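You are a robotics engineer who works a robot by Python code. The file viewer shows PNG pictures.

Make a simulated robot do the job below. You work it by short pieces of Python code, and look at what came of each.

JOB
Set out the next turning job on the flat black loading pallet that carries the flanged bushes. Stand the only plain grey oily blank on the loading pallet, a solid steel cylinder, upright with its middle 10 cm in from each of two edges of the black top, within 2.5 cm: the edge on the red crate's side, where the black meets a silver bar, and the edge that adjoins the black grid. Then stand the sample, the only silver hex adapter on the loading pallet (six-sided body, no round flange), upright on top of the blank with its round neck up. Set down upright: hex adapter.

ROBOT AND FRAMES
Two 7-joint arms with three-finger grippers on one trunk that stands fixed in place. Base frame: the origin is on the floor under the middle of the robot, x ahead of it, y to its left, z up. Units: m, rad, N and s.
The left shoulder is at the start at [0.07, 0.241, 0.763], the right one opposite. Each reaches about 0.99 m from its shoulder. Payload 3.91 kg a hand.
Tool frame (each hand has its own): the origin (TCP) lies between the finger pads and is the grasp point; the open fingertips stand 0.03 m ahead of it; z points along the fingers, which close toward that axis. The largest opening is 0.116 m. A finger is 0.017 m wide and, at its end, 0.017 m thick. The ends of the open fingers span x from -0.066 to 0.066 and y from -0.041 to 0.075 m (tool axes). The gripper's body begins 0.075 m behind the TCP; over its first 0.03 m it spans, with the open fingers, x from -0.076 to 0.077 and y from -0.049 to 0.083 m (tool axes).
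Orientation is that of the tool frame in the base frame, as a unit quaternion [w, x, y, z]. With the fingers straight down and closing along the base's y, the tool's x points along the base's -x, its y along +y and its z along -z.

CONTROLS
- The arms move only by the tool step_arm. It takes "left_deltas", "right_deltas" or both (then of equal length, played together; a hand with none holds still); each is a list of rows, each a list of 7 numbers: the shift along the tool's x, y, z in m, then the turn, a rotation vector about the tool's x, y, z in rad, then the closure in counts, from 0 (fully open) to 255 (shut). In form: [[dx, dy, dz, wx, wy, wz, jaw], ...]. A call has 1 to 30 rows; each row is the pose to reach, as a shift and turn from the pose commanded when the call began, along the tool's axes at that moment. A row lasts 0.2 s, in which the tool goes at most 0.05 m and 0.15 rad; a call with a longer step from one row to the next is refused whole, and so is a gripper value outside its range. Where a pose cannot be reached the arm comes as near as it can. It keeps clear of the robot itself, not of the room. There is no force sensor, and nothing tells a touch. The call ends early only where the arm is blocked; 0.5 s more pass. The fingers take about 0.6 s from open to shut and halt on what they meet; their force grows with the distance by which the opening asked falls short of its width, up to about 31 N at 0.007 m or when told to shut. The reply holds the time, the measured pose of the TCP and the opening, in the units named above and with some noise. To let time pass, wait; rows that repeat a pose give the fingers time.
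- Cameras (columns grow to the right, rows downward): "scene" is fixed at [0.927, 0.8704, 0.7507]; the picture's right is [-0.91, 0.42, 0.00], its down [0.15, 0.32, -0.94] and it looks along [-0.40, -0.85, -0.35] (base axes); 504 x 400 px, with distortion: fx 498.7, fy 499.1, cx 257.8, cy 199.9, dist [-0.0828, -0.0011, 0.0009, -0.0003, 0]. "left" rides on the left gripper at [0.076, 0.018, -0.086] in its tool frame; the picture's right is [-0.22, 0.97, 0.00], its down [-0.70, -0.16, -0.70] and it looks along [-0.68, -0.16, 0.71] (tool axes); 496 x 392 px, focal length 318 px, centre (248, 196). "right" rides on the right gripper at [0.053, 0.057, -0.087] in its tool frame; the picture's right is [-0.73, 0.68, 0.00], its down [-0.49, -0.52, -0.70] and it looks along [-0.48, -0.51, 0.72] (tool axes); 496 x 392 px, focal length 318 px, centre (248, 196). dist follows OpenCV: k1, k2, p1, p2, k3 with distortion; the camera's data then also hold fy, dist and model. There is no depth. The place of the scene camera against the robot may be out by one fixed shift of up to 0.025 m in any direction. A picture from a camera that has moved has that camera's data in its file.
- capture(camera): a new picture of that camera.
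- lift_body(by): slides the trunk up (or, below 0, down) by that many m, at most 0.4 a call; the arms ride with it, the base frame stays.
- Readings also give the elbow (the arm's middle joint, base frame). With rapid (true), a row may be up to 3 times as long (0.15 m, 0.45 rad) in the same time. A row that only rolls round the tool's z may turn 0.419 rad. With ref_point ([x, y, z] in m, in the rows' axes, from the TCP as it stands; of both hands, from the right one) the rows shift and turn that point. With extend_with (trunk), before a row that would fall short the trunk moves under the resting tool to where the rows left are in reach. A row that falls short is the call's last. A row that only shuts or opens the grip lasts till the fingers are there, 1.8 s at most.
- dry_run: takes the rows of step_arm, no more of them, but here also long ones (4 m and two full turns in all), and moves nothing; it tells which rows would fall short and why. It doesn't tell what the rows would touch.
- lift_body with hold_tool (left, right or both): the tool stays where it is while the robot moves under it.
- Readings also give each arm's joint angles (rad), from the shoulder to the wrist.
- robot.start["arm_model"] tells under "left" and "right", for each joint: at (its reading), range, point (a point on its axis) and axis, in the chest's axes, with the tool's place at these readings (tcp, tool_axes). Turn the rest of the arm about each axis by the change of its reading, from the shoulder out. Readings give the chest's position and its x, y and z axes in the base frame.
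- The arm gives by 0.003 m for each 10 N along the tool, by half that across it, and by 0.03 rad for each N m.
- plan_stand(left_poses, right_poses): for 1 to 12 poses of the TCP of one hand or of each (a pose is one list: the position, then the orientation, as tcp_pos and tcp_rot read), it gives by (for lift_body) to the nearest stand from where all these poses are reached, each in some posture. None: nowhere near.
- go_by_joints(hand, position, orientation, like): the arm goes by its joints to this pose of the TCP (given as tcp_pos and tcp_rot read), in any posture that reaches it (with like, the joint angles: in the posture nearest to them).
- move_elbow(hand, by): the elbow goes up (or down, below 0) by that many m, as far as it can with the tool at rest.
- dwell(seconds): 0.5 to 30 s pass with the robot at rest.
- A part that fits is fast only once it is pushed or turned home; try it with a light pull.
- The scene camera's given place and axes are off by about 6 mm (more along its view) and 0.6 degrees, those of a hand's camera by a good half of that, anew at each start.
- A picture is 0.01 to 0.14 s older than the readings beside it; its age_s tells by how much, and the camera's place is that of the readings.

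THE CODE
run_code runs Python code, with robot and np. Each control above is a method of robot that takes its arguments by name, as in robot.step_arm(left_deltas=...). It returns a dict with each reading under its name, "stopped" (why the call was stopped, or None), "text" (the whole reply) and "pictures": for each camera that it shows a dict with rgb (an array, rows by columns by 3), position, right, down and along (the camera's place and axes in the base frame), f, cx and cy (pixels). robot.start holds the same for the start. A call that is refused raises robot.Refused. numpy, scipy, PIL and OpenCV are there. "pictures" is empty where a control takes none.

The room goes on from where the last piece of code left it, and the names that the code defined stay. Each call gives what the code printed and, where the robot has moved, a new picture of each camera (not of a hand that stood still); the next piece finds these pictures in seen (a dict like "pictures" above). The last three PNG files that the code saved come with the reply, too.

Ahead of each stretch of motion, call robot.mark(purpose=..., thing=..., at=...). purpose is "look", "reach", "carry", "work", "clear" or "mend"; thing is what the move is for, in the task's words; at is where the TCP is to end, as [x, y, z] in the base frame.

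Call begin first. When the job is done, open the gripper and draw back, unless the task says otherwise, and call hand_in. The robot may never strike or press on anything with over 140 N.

Request:
begin()

```text
The code runs in /workdir/runs/start0.
time_s: 0.0
left_tcp_pos: [0.4806, 0.4464, 0.561]
left_tcp_rot: [-0.001, -0.001, 1.0, 0.0]
left_width: 0.1159
left_joint angles: [2.747, 0.255, -0.396, 2.032, 0.086, -0.754, -0.18]
left_elbow: [0.2339, 0.3457, 1.0782]
right_tcp_pos: [0.5035, -0.101, 0.5832]
right_tcp_rot: [0.0, 0.0, 1.0, -0.001]
right_width: 0.1157
right_joint angles: [2.73, -0.073, 0.319, 2.033, 0.112, -0.808, 0.607]
right_elbow: [0.2448, -0.2031, 1.0864]
trunk travel left (down, up): [-0.3, 0.54]
chest position: [0.0026, 0.0014, 0.7613]
chest axes: [[1.0, 0.0, -0.0034], [0.0, 1.0, -0.0011], [0.0034, 0.0011, 1.0]]
at 0 s; pictures: scene, right, left
```

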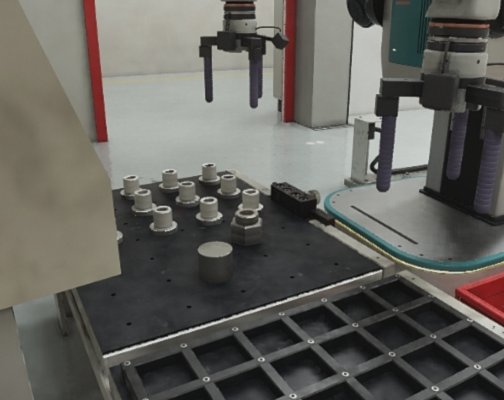

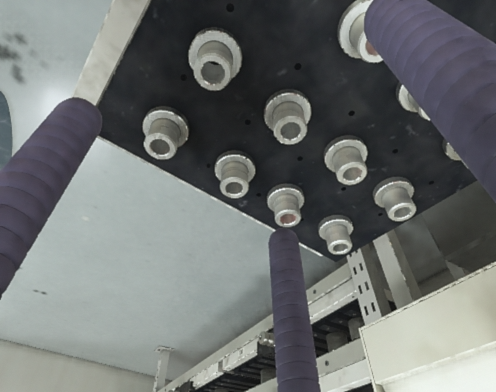

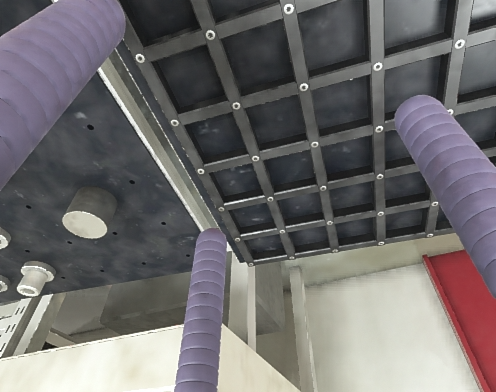

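```python
import numpy as np, cv2
from PIL import Image
S=robot.start
print(S.keys())
for k,p in S['pictures'].items():
    print(k,{a:b for a,b in p.items() if a!='rgb'})
    Image.fromarray(p['rgb']).resize((p['rgb'].shape[1]*3,p['rgb'].shape[0]*3),Image.BICUBIC).save(f'{k}0.png')
print(S['arm_model'])
print(S['text'])
```

```text
dict_keys(['stopped', 'text', 'time_s', 'left_tcp_pos', 'left_tcp_rot', 'left_width', 'left_joint angles', 'left_elbow', 'right_tcp_pos', 'right_tcp_rot', 'right_width', 'right_joint angles', 'right_elbow', 'trunk travel left (down, up)', 'chest position', 'chest axes', 'pictures', 'arm_model'])
scene {'position': array([0.927 , 0.8704, 0.7507]), 'right': array([-0.9059,  0.4236,  0.    ]), 'down': array([ 0.1501,  0.321 , -0.9351]), 'along': array([-0.3961, -0.8471, -0.3543]), 'f': 498.7, 'cx': 257.8, 'cy': 199.9, 'fy': 499.1, 'dist': array([-0.0828, -0.0011,  0.0009, -0.0003,  0.    ]), 'model': 'radial', 'age_s': 0.092}
right {'position': array([ 0.451 , -0.0429,  0.6702]), 'right': array([ 0.731 ,  0.6823, -0.0014]), 'down': array([ 0.4889, -0.5223,  0.6987]), 'along': array([ 0.4759, -0.5115, -0.7154]), 'f': 317.5, 'cx': 248.0, 'cy': 196.0, 'age_s': 0.082}
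left {'position': array([0.4041, 0.4651, 0.6485]), 'right': array([ 2.221e-01,  9.751e-01, -4.000e-04]), 'down': array([ 0.6969, -0.1584,  0.6995]), 'along': array([ 0.6819, -0.1556, -0.7146]), 'f': 317.5, 'cx': 248.0, 'cy': 196.0, 'age_s': 0.065}
{'left': {'at': [2.74662, 0.25569, -0.39602, 2.03087, 0.08604, -0.75433, -0.18012], 'range': [[-1.15192, 2.96706], [-0.40143, 2.56563], [-2.56563, 2.56563], [0.03491, 2.51327], [-2.86234, 2.86234], [-2.86234, 2.86234], [-3.00197, 3.00197]], 'point': [[0.0674, 0.1642, 0.0008], [0.0674, 0.2401, 0.0009], [0.1084, 0.2681, 0.1002], [0.2306, 0.3455, 0.3176], [0.3239, 0.386, 0.2384], [0.4742, 0.4452, 0.0281], [0.4745, 0.4453, -0.0269]], 'axis': [[0.0, -1.0, -0.0011], [-0.9243, -0.0004, 0.3816], [-0.3692, -0.2518, -0.8946], [-0.4456, 0.8927, -0.0674], [-0.5669, -0.2231, 0.793], [0.1525, -0.8526, 0.4998], [-0.0057, -0.0014, 1.0]], 'slides': [False, False, False, False, False, False, False], 'tcp': [0.4754, 0.4455, -0.1969], 'tool_axes': [[-1.0, -0.0002, -0.0057], [-0.0002, 1.0, 0.0014], [0.0057, 0.0014, -1.0]]}, 'right': {'at': [2.73039, -0.0733, 0.32027, 2.03348, 0.11257, -0.80844, 0.60825], 'range': [[-1.15192, 2.96706], [-0.40143, 2.56563], [-2.56563, 2.56563], [0.03491, 2.51327], [-2.86234, 2.86234], [-2.86234, 2.86234], [-3.00197, 3.00197]], 'point': [[0.0674, -0.166, 0.0004], [0.0674, -0.2419, 0.0003], [0.1114, -0.2339, 0.102], [0.2419, -0.2049, 0.3263], [0.3401, -0.1672, 0.2518], [0.4979, -0.1011, 0.0492], [0.4982, -0.1011, -0.0058]], 'axis': [[0.0, -1.0, -0.0011], [0.918, 0.0005, -0.3967], [0.3956, 0.0721, 0.9156], [-0.3165, 0.9465, 0.0622], [0.5949, 0.2492, -0.7642], [0.4981, -0.7097, -0.4982], [0.0059, 0.0013, -1.0]], 'slides': [False, False, False, False, False, False, False], 'tcp': [0.4992, -0.1008, -0.1758], 'tool_axes': [[-1.0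, -0.0005, -0.0059], [-0.0005, 1.0, 0.0013], [0.0059, 0.0013, -1.0]]}}
time_s: 0.0
left_tcp_pos: [0.4806, 0.4464, 0.561]
left_tcp_rot: [-0.001, -0.001, 1.0, 0.0]
left_width: 0.1159
left_joint angles: [2.747, 0.255, -0.396, 2.032, 0.086, -0.754, -0.18]
left_elbow: [0.2339, 0.3457, 1.0782]
right_tcp_pos: [0.5035, -0.101, 0.5832]
right_tcp_rot: [0.0, 0.0, 1.0, -0.001]
right_width: 0.1157
right_joint angles: [2.73, -0.073, 0.319, 2.033, 0.112, -0.808, 0.607]
right_elbow: [0.2448, -0.2031, 1.0864]
trunk travel left (down, up): [-0.3, 0.54]
chest position: [0.0026, 0.0014, 0.7613]
chest axes: [[1.0, 0.0, -0.0034], [0.0, 1.0, -0.0011], [0.0034, 0.0011, 1.0]]
at 0 s; pictures: scene0.png, right0.png, left0.png
```

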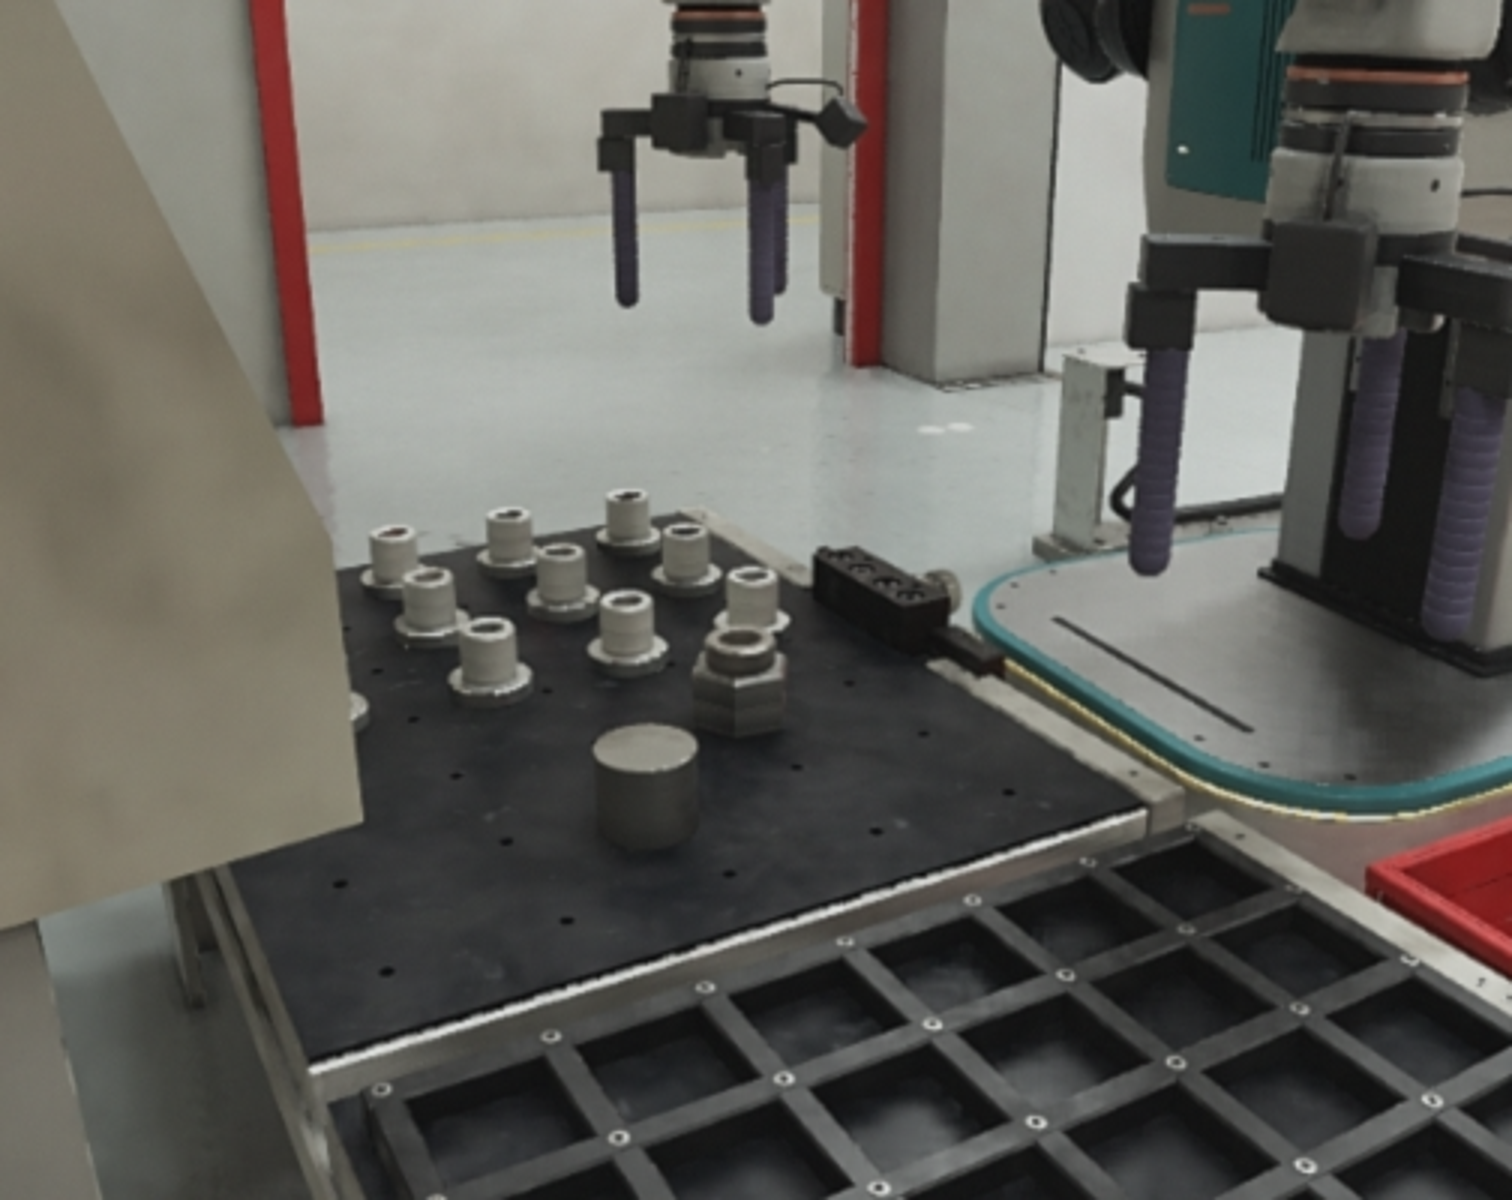

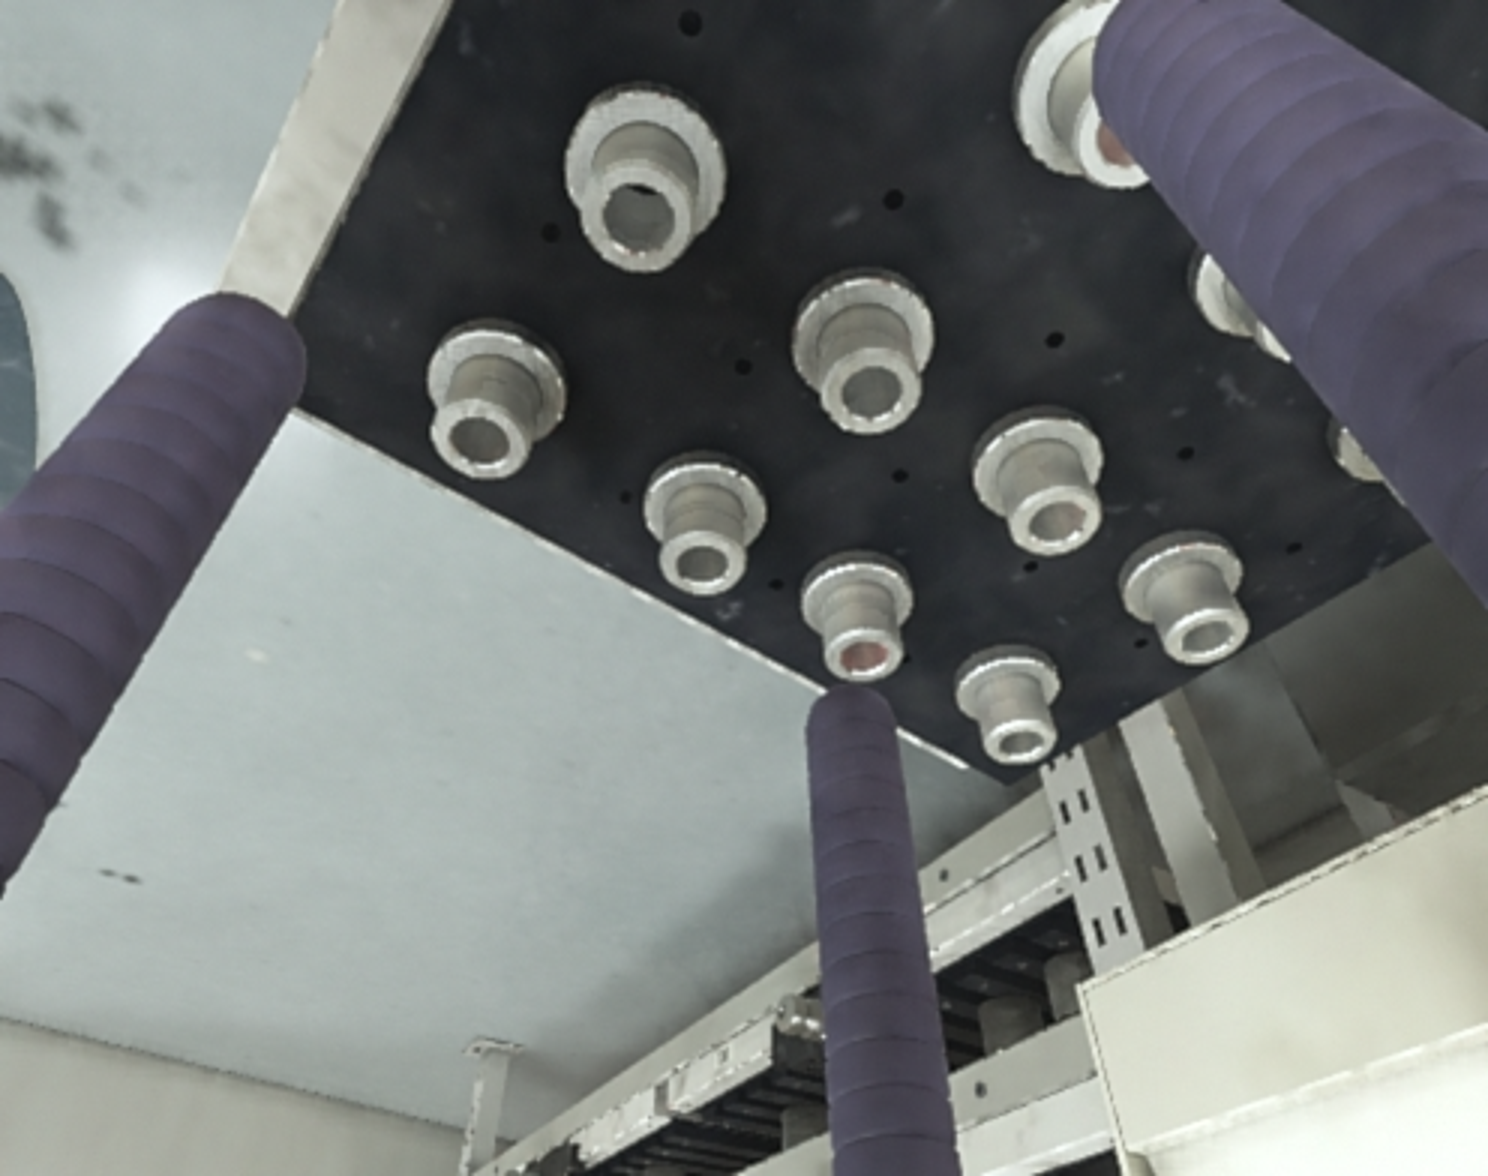

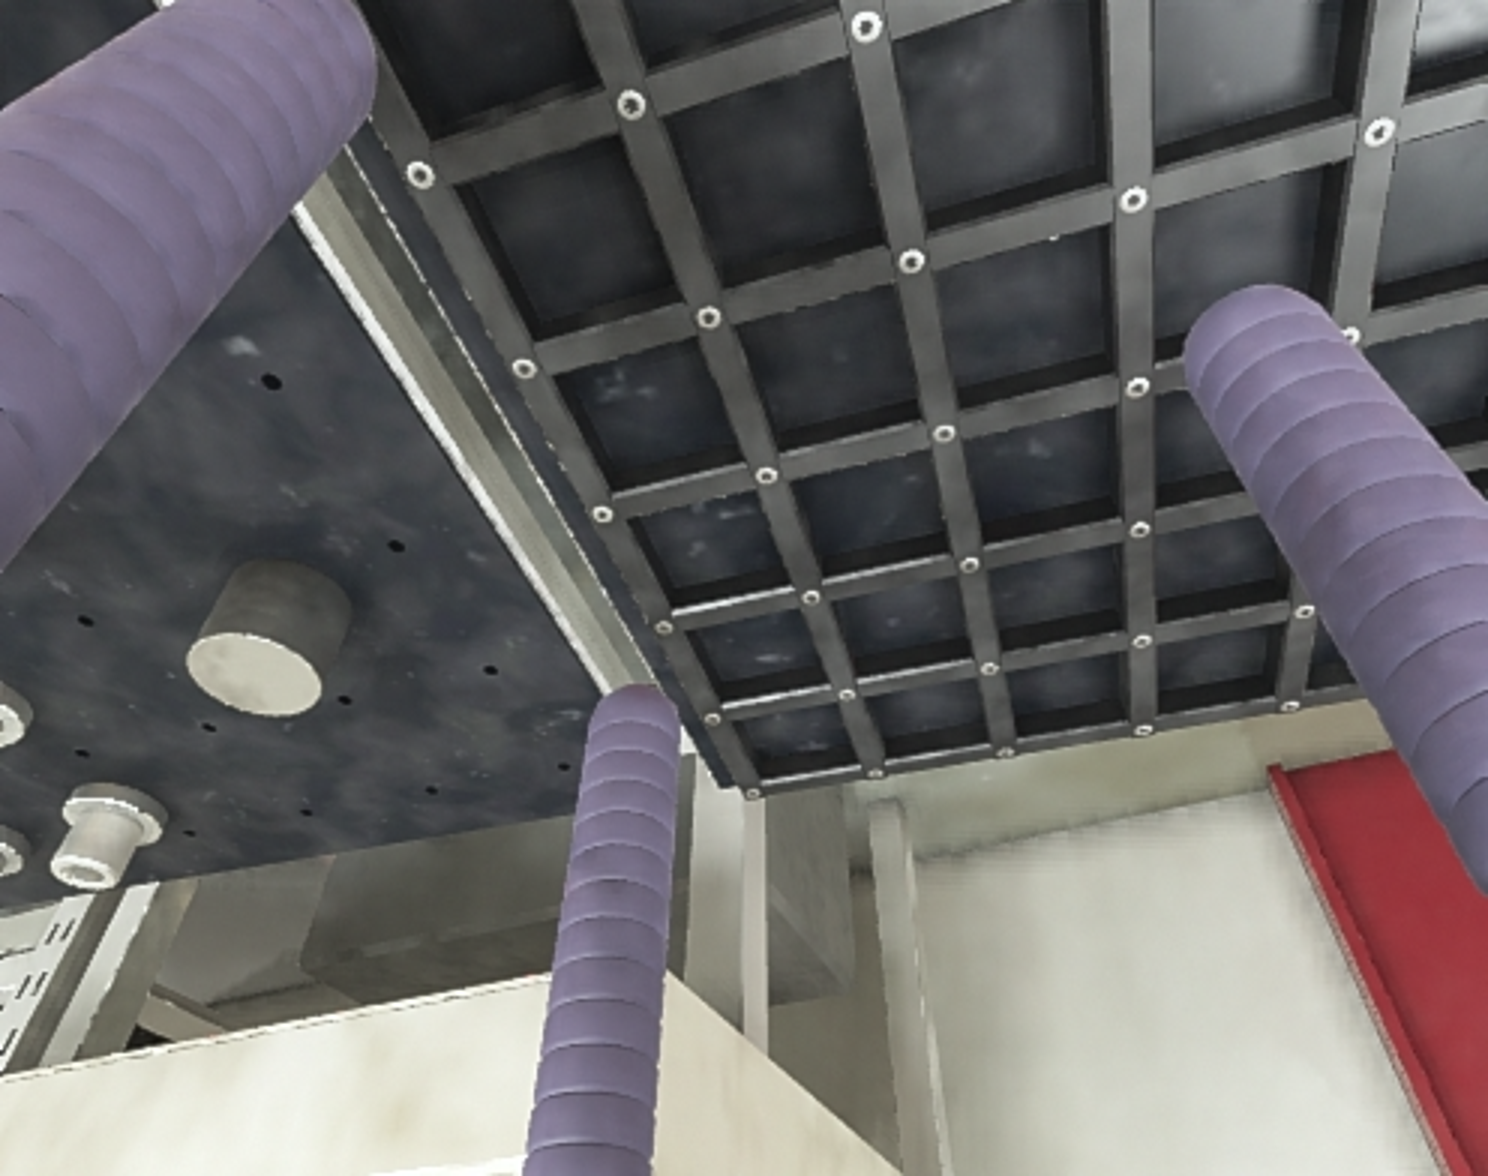

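```python
from scipy.spatial.transform import Rotation as Rot
from scipy.optimize import least_squares
P0=S['pictures']
def Rm(p): 
    M=np.array([p['right'],p['down'],p['along']]).T
    u,s,vt=np.linalg.svd(M); return u@vt
def ray(p,uv,sc=1):
    uv=(np.array(uv,float)+.5)/sc-.5
    K=np.array([[p['f'],0,p['cx']],[0,p.get('fy',p['f']),p['cy']],[0,0,1]])
    d=np.array(p.get('dist',np.zeros(5)),float)
    xy=cv2.undistortPoints(uv.reshape(1,1,2),K,d).ravel()
    v=Rm(p)@np.array([xy[0],xy[1],1]); return np.array(p['position'],float),v/np.linalg.norm(v)
def proj(p,X,sc=1):
    X=np.atleast_2d(X); c=(X-p['position'])@Rm(p)
    K=np.array([[p['f'],0,p['cx']],[0,p.get('fy',p['f']),p['cy']],[0,0,1]])
    d=np.array(p.get('dist',np.zeros(5)),float)
    uv,_=cv2.projectPoints(c,np.zeros(3),np.zeros(3),K,d)
    return (uv.reshape(-1,2)+.5)*sc-.5
def tri(rs):
    A=np.zeros((3,3));b=np.zeros(3)
    for o,v in rs:
        M=np.eye(3)-np.outer(v,v);A+=M;b+=M@o
    X=np.linalg.solve(A,b)
    return X,[np.linalg.norm(np.cross(X-o,v)) for o,v in rs]
def onz(p,uv,z,sc=1):
    o,v=ray(p,uv,sc); return o+v*(z-o[2])/v[2]
SL=[((380,1089),(753,794)),((551,1036),(712,719)),((705,987),(664,627)),((846,942),(602,514)),((972,900),(524,368)),((1088,862),(420,174)),
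((618,1138),(847,694)),((784,1078),(811,597)),((932,1024),(766,475)),((1065,975),(709,317)),((1186,929),(631,104)),
((879,1188),(969,564)),((1036,1122),(944,433)),((1175,1062),(911,261)),((1299,1008),(866,26)),((1305,1165),(1137,386)),((1432,1100),(1133,199)),
((646,747),(254,674)),((876,831),(272,382)),((729,874),(396,546)),((566,920),(490,670)),((387,971),(563,766)),((506,841),(344,700)),((339,884),(431,790)),((456,776),(209,727)),((489,627),(84,871))]
np.set_printoptions(precision=4,suppress=True,linewidth=150)
for a,b in SL:
    X,e=tri([ray(P0['scene'],a,3),ray(P0['left'],b,3)]); print(a,b,X,np.round(e,4))
SR=[((627,496),(480,438)),((509,514),(703,563)),((393,533),(863,657)),((685,531),(637,218)),((561,551),(870,390)),((428,575),(1055,520))]
for a,b in SR:
    X,e=tri([ray(P0['scene'],a,3),ray(P0['right'],b,3)]); print(a,b,X,np.round(e,4))
```

```text
(380, 1089) (753, 794) [0.8616 0.3615 0.3463] [0.0077 0.0077]
(551, 1036) (712, 719) [0.7874 0.3563 0.347 ] [0.007 0.007]
(705, 987) (664, 627) [0.7139 0.3518 0.3478] [0.0069 0.0069]
(846, 942) (602, 514) [0.6405 0.347  0.3491] [0.0061 0.0061]
(972, 900) (524, 368) [0.568  0.3423 0.3503] [0.006 0.006]
(1088, 862) (420, 174) [0.4956 0.3381 0.3519] [0.0054 0.0054]
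(618, 1138) (847, 694) [0.7823 0.4277 0.3467] [0.0067 0.0067]
(784, 1078) (811, 597) [0.7084 0.4225 0.348 ] [0.0061 0.0061]
(932, 1024) (766, 475) [0.6352 0.4175 0.349 ] [0.0056 0.0056]
(1065, 975) (709, 317) [0.5626 0.4129 0.3504] [0.0051 0.0051]
(1186, 929) (631, 104) [0.49   0.4085 0.3525] [0.0044 0.0044]
(879, 1188) (969, 564) [0.7029 0.4934 0.3475] [0.0053 0.0053]
(1036, 1122) (944, 433) [0.6297 0.4884 0.3489] [0.0047 0.0047]
(1175, 1062) (911, 261) [0.5569 0.4834 0.3505] [0.0042 0.0042]
(1299, 1008) (866, 26) [0.4847 0.4786 0.3522] [0.0035 0.0035]
(1305, 1165) (1137, 386) [0.5882 0.5626 0.3811] [0.0142 0.0142]
(1432, 1100) (1133, 199) [0.5242 0.5592 0.3827] [0.0157 0.0157]
(646, 747) (254, 674) [0.675  0.174  0.3773] [0.0084 0.0084]
(876, 831) (272, 382) [0.5628 0.2359 0.3317] [0.0071 0.0071]
(729, 874) (396, 546) [0.6542 0.2407 0.3295] [0.0075 0.0075]
(566, 920) (490, 670) [0.7462 0.2463 0.3283] [0.0081 0.0081]
(387, 971) (563, 766) [0.838  0.2522 0.3271] [0.0084 0.0084]
(506, 841) (344, 700) [0.7528 0.1582 0.3283] [0.0088 0.0088]
(339, 884) (431, 790) [0.8454 0.164  0.3269] [0.0092 0.0092]
(456, 776) (209, 727) [0.7594 0.0704 0.3276] [0.0095 0.0095]
(489, 627) (84, 871) [0.7346 0.0684 0.4241] [0.004 0.004]
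(627, 496) (480, 438) [ 0.5253 -0.2619  0.3866] [0.0083 0.0083]
(509, 514) (703, 563) [ 0.6283 -0.2561  0.3843] [0.0094 0.0094]
(393, 533) (863, 657) [ 0.7235 -0.2523  0.3818] [0.0095 0.0095]
(685, 531) (637, 218) [ 0.5156 -0.1576  0.3871] [0.0072 0.0072]
(561, 551) (870, 390) [ 0.6165 -0.1524  0.3843] [0.0093 0.0093]
(428, 575) (1055, 520) [ 0.7192 -0.1437  0.3817] [0.0104 0.0104]
at 0 s; pictures: none, as the robot has not moved
```

```python
def Rq(q): return Rot.from_quat([q[1],q[2],q[3],q[0]]).as_matrix()
def tips(r,h,zz=0.0215,rad=None):
    rad=r[h+'_width']/2+0.0085 if rad is None else rad
    L=np.array([[0,rad,zz],[rad*np.cos(np.pi/6),-rad/2,zz],[-rad*np.cos(np.pi/6),-rad/2,zz]])
    return np.array(r[h+'_tcp_pos'])+L@Rq(r[h+'_tcp_rot']).T
for h in ['left','right']:
    T=tips(S,h); print(h,T); print(proj(P0['scene'],T,3)); print(proj(P0[h],T,3))
def crop(p,box,sc,name,gam=1.0):
    im=p['rgb'][box[1]:box[3],box[0]:box[2]]
    im=(255*(im/255.)**gam).astype(np.uint8)
    im=cv2.resize(im,None,fx=sc,fy=sc,interpolation=cv2.INTER_CUBIC)
    Image.fromarray(im).save(name); return im
crop(P0['scene'],(180,190,290,295),10,'a.png',0.7)
crop(P0['scene'],(360,100,504,230),9,'b.png',0.8)
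crop(P0['scene'],(190,0,300,120),9,'c.png',0.8)
```

```text
left [[0.4804 0.5128 0.5395]
 [0.4231 0.4131 0.5396]
 [0.5382 0.4133 0.5394]]
[[1445.032   642.6425]
 [1360.3228  545.0335]
 [1157.3232  582.7288]]
[[1239.0818  350.95  ]
 [ 297.1279   61.9951]
 [ 633.9069  724.8627]]
right [[ 0.5035 -0.0347  0.5616]
 [ 0.446  -0.1342  0.5618]
 [ 0.561  -0.1342  0.5618]]
[[774.7635 336.5601]
 [788.0311 307.3725]
 [642.6516 319.1152]]
[[1171.7789   61.8324]
 [ 231.1326  350.8067]
 [ 843.3509  727.5671]]
at 0 s; pictures: a.png, b.png, c.png
```

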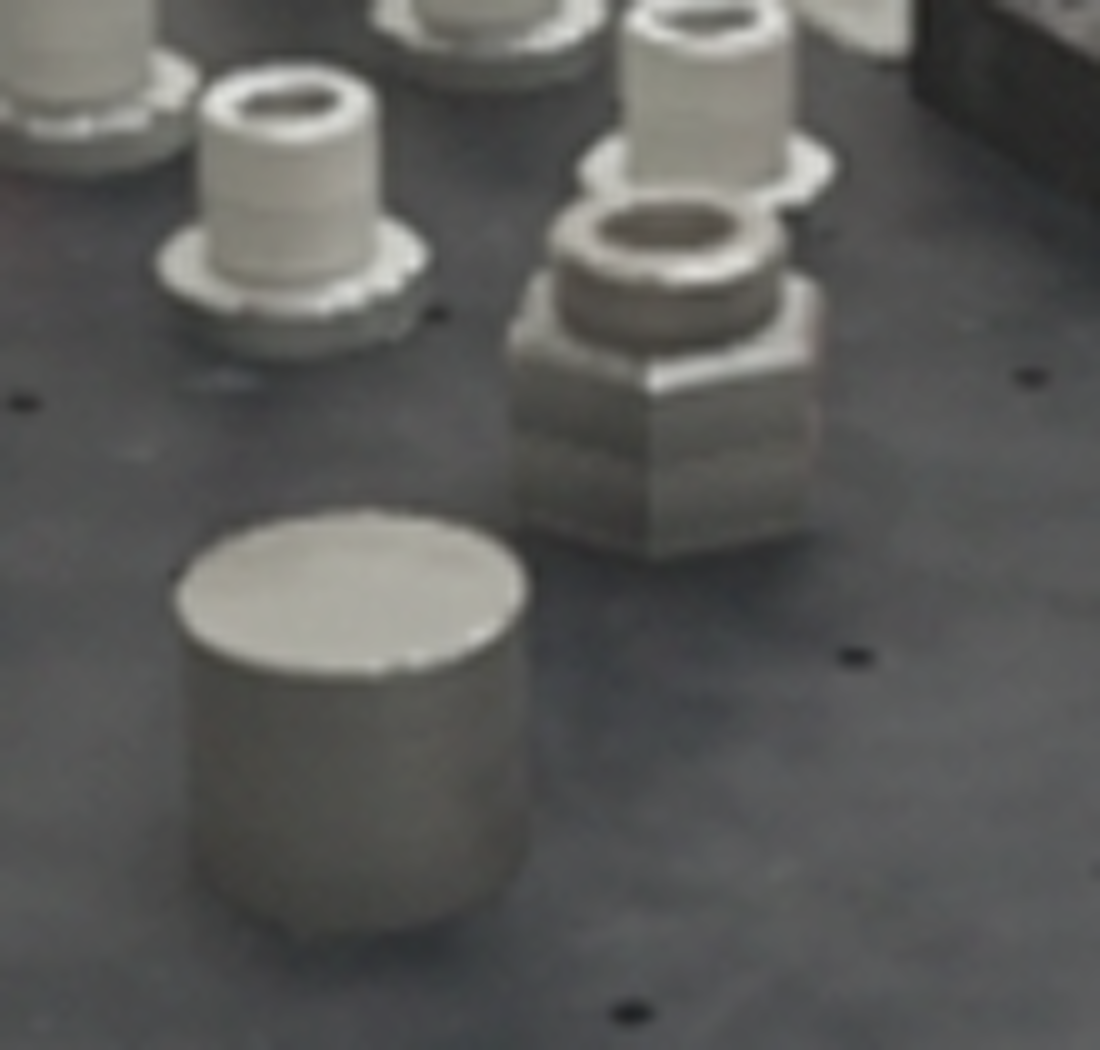

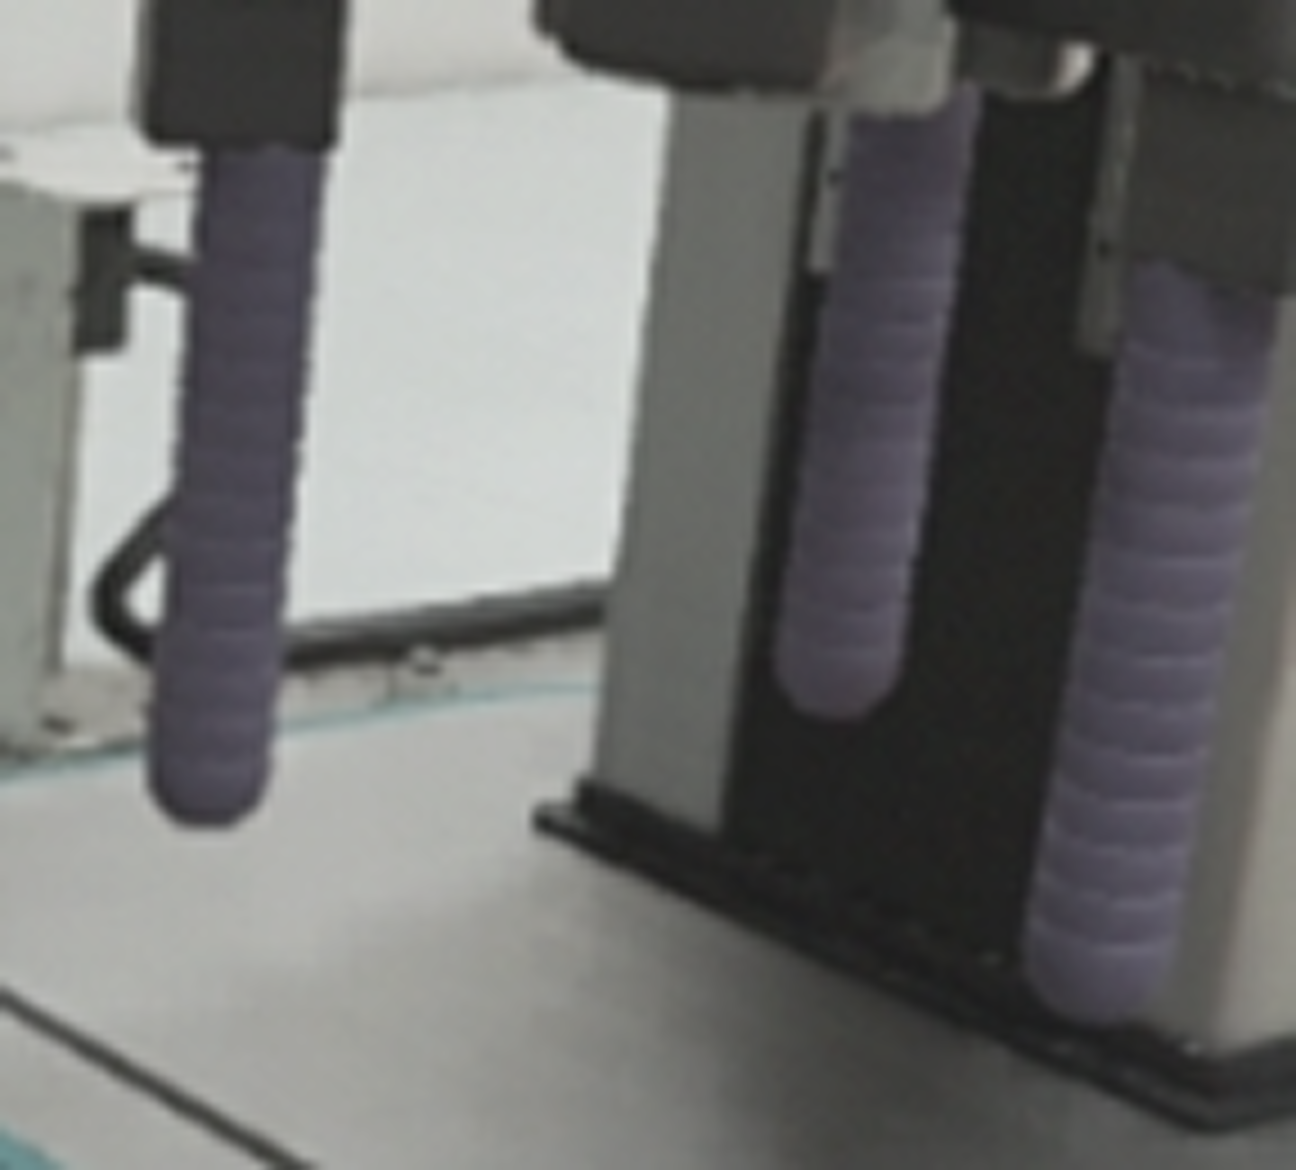

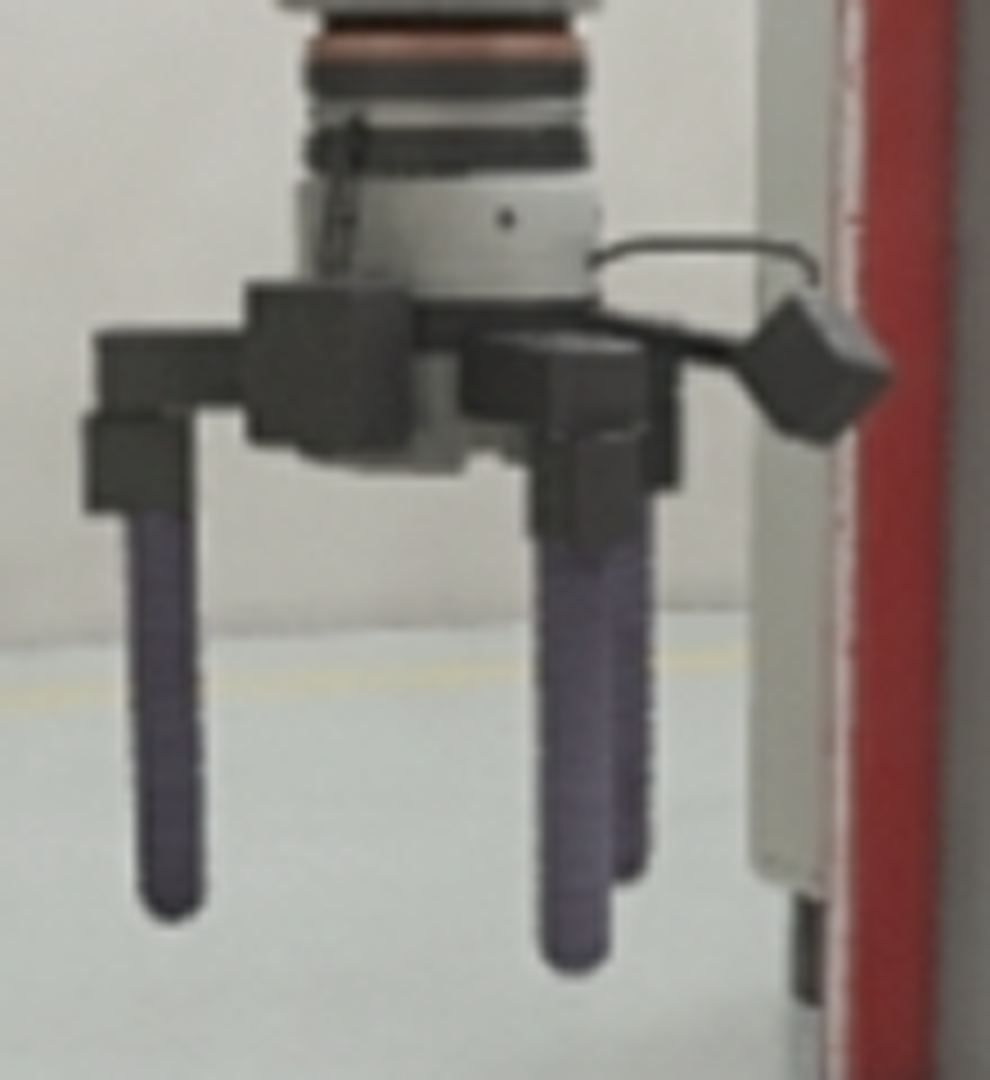

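```python
def o3(uv,sc=3,org=(0,0)): return (np.array(uv,float)+.5)/sc-.5+np.array(org)
def refine(p,uv,kind,r=4):
    g=cv2.cvtColor(p['rgb'],cv2.COLOR_RGB2GRAY).astype(float)
    u=np.array(uv,float)
    for it in range(4):
        x0,y0=int(round(u[0])),int(round(u[1]))
        ys,xs=np.mgrid[y0-r-1:y0+r+2,x0-r-1:x0+r+2]
        if ys.min()<0 or xs.min()<0 or ys.max()>=g.shape[0] or xs.max()>=g.shape[1]: return np.array(uv)
        w=g[ys,xs]; m=(xs-u[0])**2+(ys-u[1])**2<=r*r
        bg=np.median(w[~m])
        d=(bg-w) if kind=='dark' else (w-bg)
        d=np.clip(d-0.3*d[m].max(),0,None)*m
        u=np.array([(d*xs).sum(),(d*ys).sum()])/d.sum()
    return u
# finger silhouettes in hand cameras
def fmask(p):
    im=p['rgb'].astype(float); 
    s=(im[...,2]-im[...,1])/(im.sum(2)/3+10); s2=(im[...,0]-im[...,1])/(im.sum(2)/3+10)
    m=((s>0.12)&(s2>0.02)).astype(np.uint8)
    m=cv2.morphologyEx(m,cv2.MORPH_OPEN,np.ones((5,5),np.uint8)); m=cv2.morphologyEx(m,cv2.MORPH_CLOSE,np.ones((5,5),np.uint8))
    return m
out=[]
for h in ['left','right']:
    m=fmask(P0[h]); im=P0[h]['rgb'].copy()
    cs,_=cv2.findContours(m,cv2.RETR_EXTERNAL,cv2.CHAIN_APPROX_NONE)
    big=cv2.resize(im,None,fx=2,fy=2)
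    for c in cs:
        if cv2.contourArea(c)>1500:
            for q in c[:,0]: big[q[1]*2,q[0]*2]=(0,255,0)
    out.append(big)
Image.fromarray(np.hstack(out)).save('a.png')
```

```text
at 0 s; pictures: a.png
```

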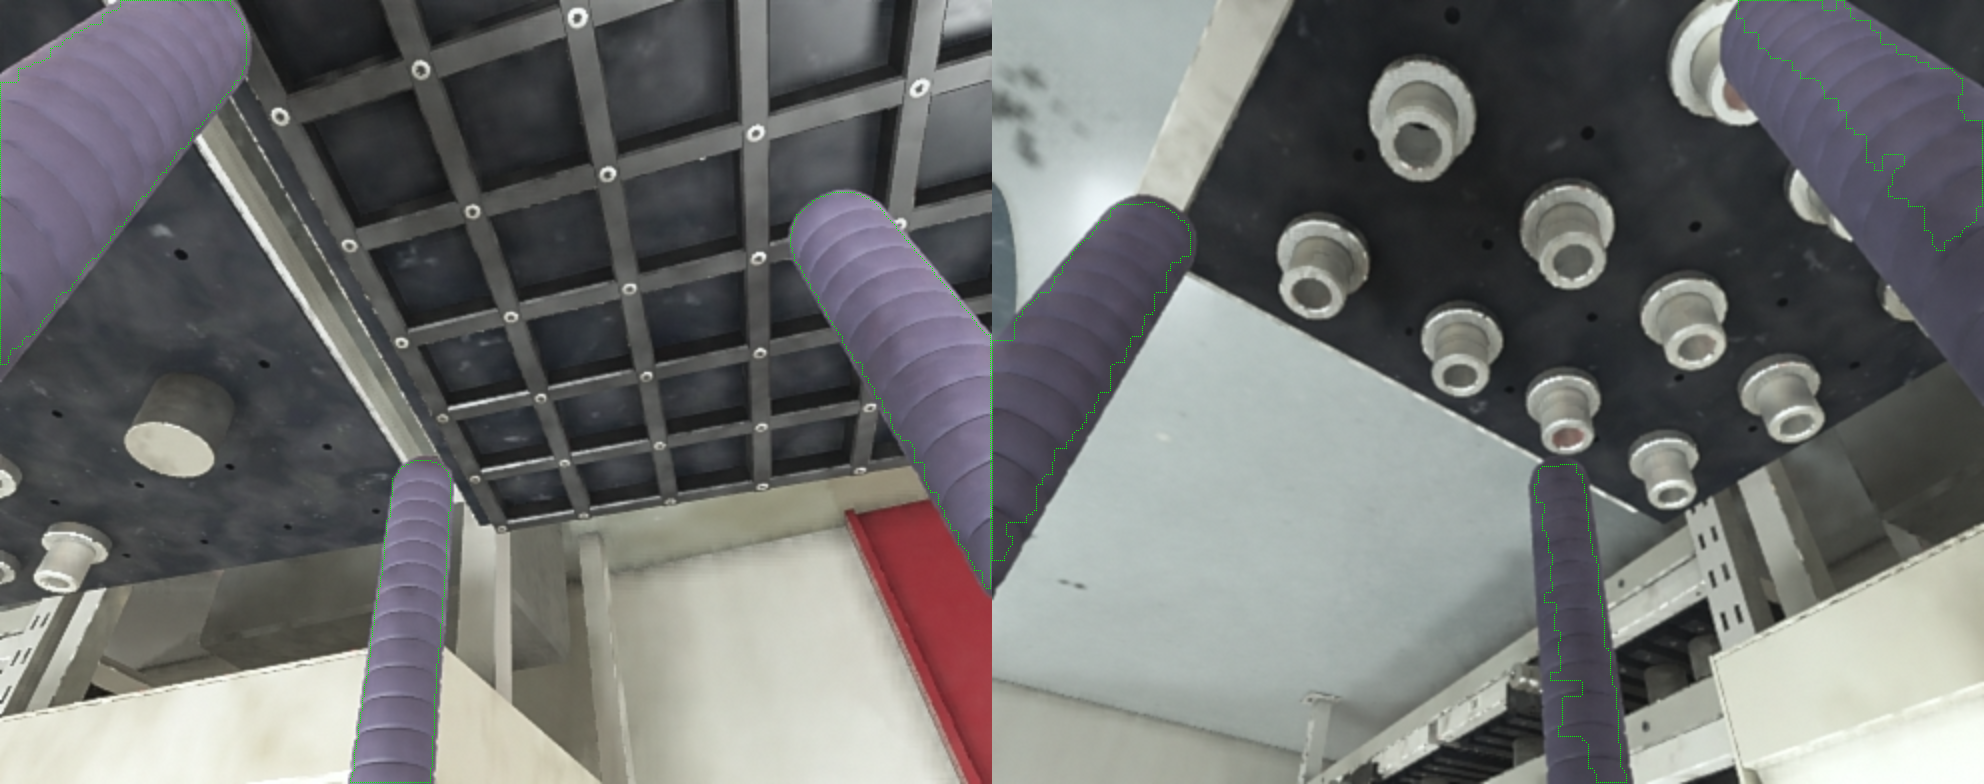

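```python
def corr(p,d,frame=None):
    # d: 3 shift, 3 rot, in the camera's own axes
    R=Rm(p); R2=R@Rot.from_rotvec(d[3:]).as_matrix(); q=dict(p)
    q['position']=np.array(p['position'])+R@d[:3]; q['right'],q['down'],q['along']=R2[:,0],R2[:,1],R2[:,2]
    return q
PICS={'s0':('scene',P0['scene']),'l0':('left',P0['left']),'r0':('right',P0['right'])}
pts=[]  # (name, group, {pic:uv})
for i,(a,b) in enumerate(SL[:15]):
    pts.append((f'bolt{i}','bolt',{'s0':o3(a),'l0':o3(b)}))
pts.append(('bolt15','bolt',{'s0':o3((1305,1165)),'l0':o3((1137,386))})) if False else None
for i,(a,b) in enumerate(SL[18:25]):
    pts.append((f'hole{i}','hole',{'s0':refine(P0['scene'],o3(a),'dark',3),'l0':refine(P0['left'],o3(b),'dark',4)}))
for i,(a,b) in enumerate(SR):
    pts.append((f'bush{i}','bush',{'s0':o3(a),'r0':o3(b)}))
pts.append(('blanktop',None,{'s0':o3((352,592),10,(180,190)),'l0':o3((254,674))}))
TL=tips(S,'left');TR=tips(S,'right')
known=[('s0',TL[2],o3((209,768),9,(360,100)),.7),('s0',TL[1],o3((838,660),9,(360,100)),.7),('s0',TL[0],o3((1098,952),9,(360,100)),.7),
('s0',TR[2],o3((172,890),9,(190,0)),.7),('s0',TR[0],o3((574,941),9,(190,0)),.7),('s0',TR[1],o3((620,855),9,(190,0)),.7)]
CI={'scene':0,'left':1,'right':2}
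def BA(pts,known,verbose=True,extra=None):
    groups=sorted({g for _,g,_ in pts if g})
    X0=np.array([tri([ray(PICS[k][1],uv) for k,uv in ob.items()])[0] for _,_,ob in pts])
    g0=[np.mean([X0[i,2] for i,p in enumerate(pts) if p[1]==g]) for g in groups]
    def unpack(x): return x[:18].reshape(3,6),x[18:18+len(groups)],x[18+len(groups):].reshape(-1,3)
    def res(x):
        D,G,X=unpack(x); C={k:corr(p,D[CI[c]]) for k,(c,p) in PICS.items()}; r=[]
        for k in C:
            idx=[i for i,p in enumerate(pts) if k in p[2]]
            if idx: r+=list(((proj(C[k],X[idx])-np.array([pts[i][2][k] for i in idx]))/0.4).ravel())
        for i,(n,g,ob) in enumerate(pts):
            if g: r.append((X[i,2]-G[groups.index(g)])/0.0003)
        for k,Xk,uv,s in known: r+=list((proj(C[k],Xk)[0]-uv)/s)
        r+=list(D[0,:3]/0.015)+list(D[0,3:]/0.008)
        for j in (1,2): r+=list(D[j,:3]/0.0025)+list(D[j,3:]/0.005)
        return np.array(r)
    s=least_squares(res,np.r_[np.zeros(18),g0,X0.ravel()],loss='soft_l1',x_scale=0.01)
    D,G,X=unpack(s.x); cov=np.linalg.inv(s.jac.T@s.jac); sd=np.sqrt(np.diag(cov))
    if verbose:
        print('rms',np.sqrt(np.mean(s.fun**2)),'max',np.abs(s.fun).max()); print(D); print(dict(zip(groups,G)),sd[18:18+len(groups)])
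        for p,x,e in zip(pts,X,sd[18+len(groups):].reshape(-1,3)): print(p[0],x,e)
    return D,dict(zip(groups,G)),{p[0]:x for p,x in zip(pts,X)}
D,G,XX=BA(pts,known)
C={k:corr(p,D[CI[c]]) for k,(c,p) in PICS.items()}
for k,Xk,uv,s in known: print(proj(C[k],Xk)[0]-uv)
print(proj(C['l0'],TL,3),proj(C['r0'],TR,3))
```

```text
rms 0.2971067898122917 max 1.286777978846295
[[ 0.0071  0.0086  0.0193 -0.0036  0.0021 -0.0023]
 [-0.0003 -0.0004  0.0016 -0.0063 -0.0039 -0.0026]
 [ 0.0001  0.0005  0.0001  0.0009 -0.0004  0.0056]]
{'bolt': np.float64(0.34794632031167105), 'bush': np.float64(0.3749203442041351), 'hole': np.float64(0.329263373612776)} [0.0021 0.0016 0.0024]
bolt0 [0.8526 0.3652 0.348 ] [0.0022 0.003  0.0022]
bolt1 [0.7808 0.36   0.3479] [0.0019 0.0029 0.0022]
bolt2 [0.7095 0.3551 0.3479] [0.0016 0.0027 0.0022]
bolt3 [0.6381 0.3498 0.348 ] [0.0016 0.0026 0.0021]
bolt4 [0.567  0.3444 0.3479] [0.0016 0.0026 0.0021]
bolt5 [0.4954 0.3393 0.3479] [0.0019 0.0025 0.0022]
bolt6 [0.7763 0.43   0.3479] [0.002  0.0025 0.0022]
bolt7 [0.7047 0.4247 0.348 ] [0.0018 0.0024 0.0021]
bolt8 [0.6335 0.4194 0.3479] [0.0016 0.0022 0.0021]
bolt9 [0.5622 0.4144 0.3479] [0.0017 0.0022 0.0021]
bolt10 [0.4905 0.4091 0.348 ] [0.0019 0.0021 0.0021]
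bolt11 [0.6999 0.4945 0.3479] [0.0019 0.002  0.0021]
bolt12 [0.6287 0.4894 0.348 ] [0.0017 0.0019 0.0021]
bolt13 [0.5573 0.4842 0.348 ] [0.0017 0.0019 0.0021]
bolt14 [0.4856 0.4791 0.3479] [0.0019 0.0018 0.0021]
hole0 [0.5611 0.2389 0.3293] [0.0017 0.0034 0.0024]
hole1 [0.6506 0.2453 0.3293] [0.0015 0.0034 0.0024]
hole2 [0.7402 0.2521 0.3293] [0.0016 0.0036 0.0024]
hole3 [0.8296 0.2585 0.3292] [0.0019 0.0037 0.0024]
hole4 [0.7462 0.1658 0.3293] [0.0015 0.0042 0.0024]
hole5 [0.8358 0.1725 0.3292] [0.0018 0.0044 0.0024]
hole6 [0.7523 0.0801 0.3293] [0.0014 0.0049 0.0024]
bush0 [ 0.5207 -0.2634  0.3749] [0.0017 0.0039 0.0016]
bush1 [ 0.6239 -0.2548  0.375 ] [0.0015 0.0038 0.0016]
bush2 [ 0.7176 -0.2491  0.3749] [0.0016 0.0038 0.0016]
bush3 [ 0.5121 -0.1577  0.3749] [0.0017 0.0032 0.0016]
bush4 [ 0.6128 -0.1502  0.3749] [0.0015 0.0032 0.0016]
bush5 [ 0.7138 -0.1405  0.3749] [0.0016 0.0033 0.0016]
blanktop [0.6706 0.1802 0.3763] [0.0014 0.0039 0.0021]
[-0.1512  0.2165]
[-0.2401  0.0386]
[ 0.0778 -0.0411]
[ 0.2021 -0.1408]
[ 0.1694 -0.1385]
[-0.0628  0.1213]
[[1254.153   345.4087]
 [ 297.2896   49.2523]
 [ 638.1005  721.7408]] [[1168.2225   55.4099]
 [ 228.8467  350.862 ]
 [ 843.8529  725.5101]]
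at 0 s; pictures: none, as the robot has not moved
```

```python
crop(P0['scene'],(280,190,430,310),9,'a.png',0.7)
crop(P0['left'],(50,170,130,250),12,'b.png',0.8)
crop(P0['scene'],(90,270,240,390),9,'c.png',0.7)
z0=G['hole']
for uv in [(310,1062),(700,943),(1145,806),(1040,740),(925,665),(808,590),(690,518)]:
    print('s',uv,onz(C['s0'],uv,z0,3))
for uv in [(292,215),(450,465),(600,692)]:
    print('l',uv,onz(C['l0'],uv,z0,3))
for uv in [(455,0),(380,155),(298,310),(300,410),(600,568),(965,765)]:
    print('r',uv,onz(C['r0'],uv,z0,3))
```

```text
s (310, 1062) [0.8734 0.3117 0.3293]
s (700, 943) [0.6882 0.2972 0.3293]
s (1145, 806) [0.4098 0.2787 0.3293]
s (1040, 740) [0.4156 0.1835 0.3293]
s (925, 665) [0.4209 0.0535 0.3293]
s (808, 590) [ 0.4289 -0.1109  0.3293]
s (690, 518) [ 0.4434 -0.3178  0.3293]
l (292, 215) [0.5041 0.2827 0.3293]
l (450, 465) [0.6138 0.289  0.3293]
l (600, 692) [0.7694 0.3012 0.3293]
r (455, 0) [ 0.437  -0.1597  0.3293]
r (380, 155) [ 0.4424 -0.2183  0.3293]
r (298, 310) [ 0.4472 -0.2933  0.3293]
r (300, 410) [ 0.4679 -0.3366  0.3293]
r (600, 568) [ 0.6159 -0.3243  0.3293]
r (965, 765) [ 0.8786 -0.3058  0.3293]
at 0 s; pictures: a.png, b.png, c.png
```

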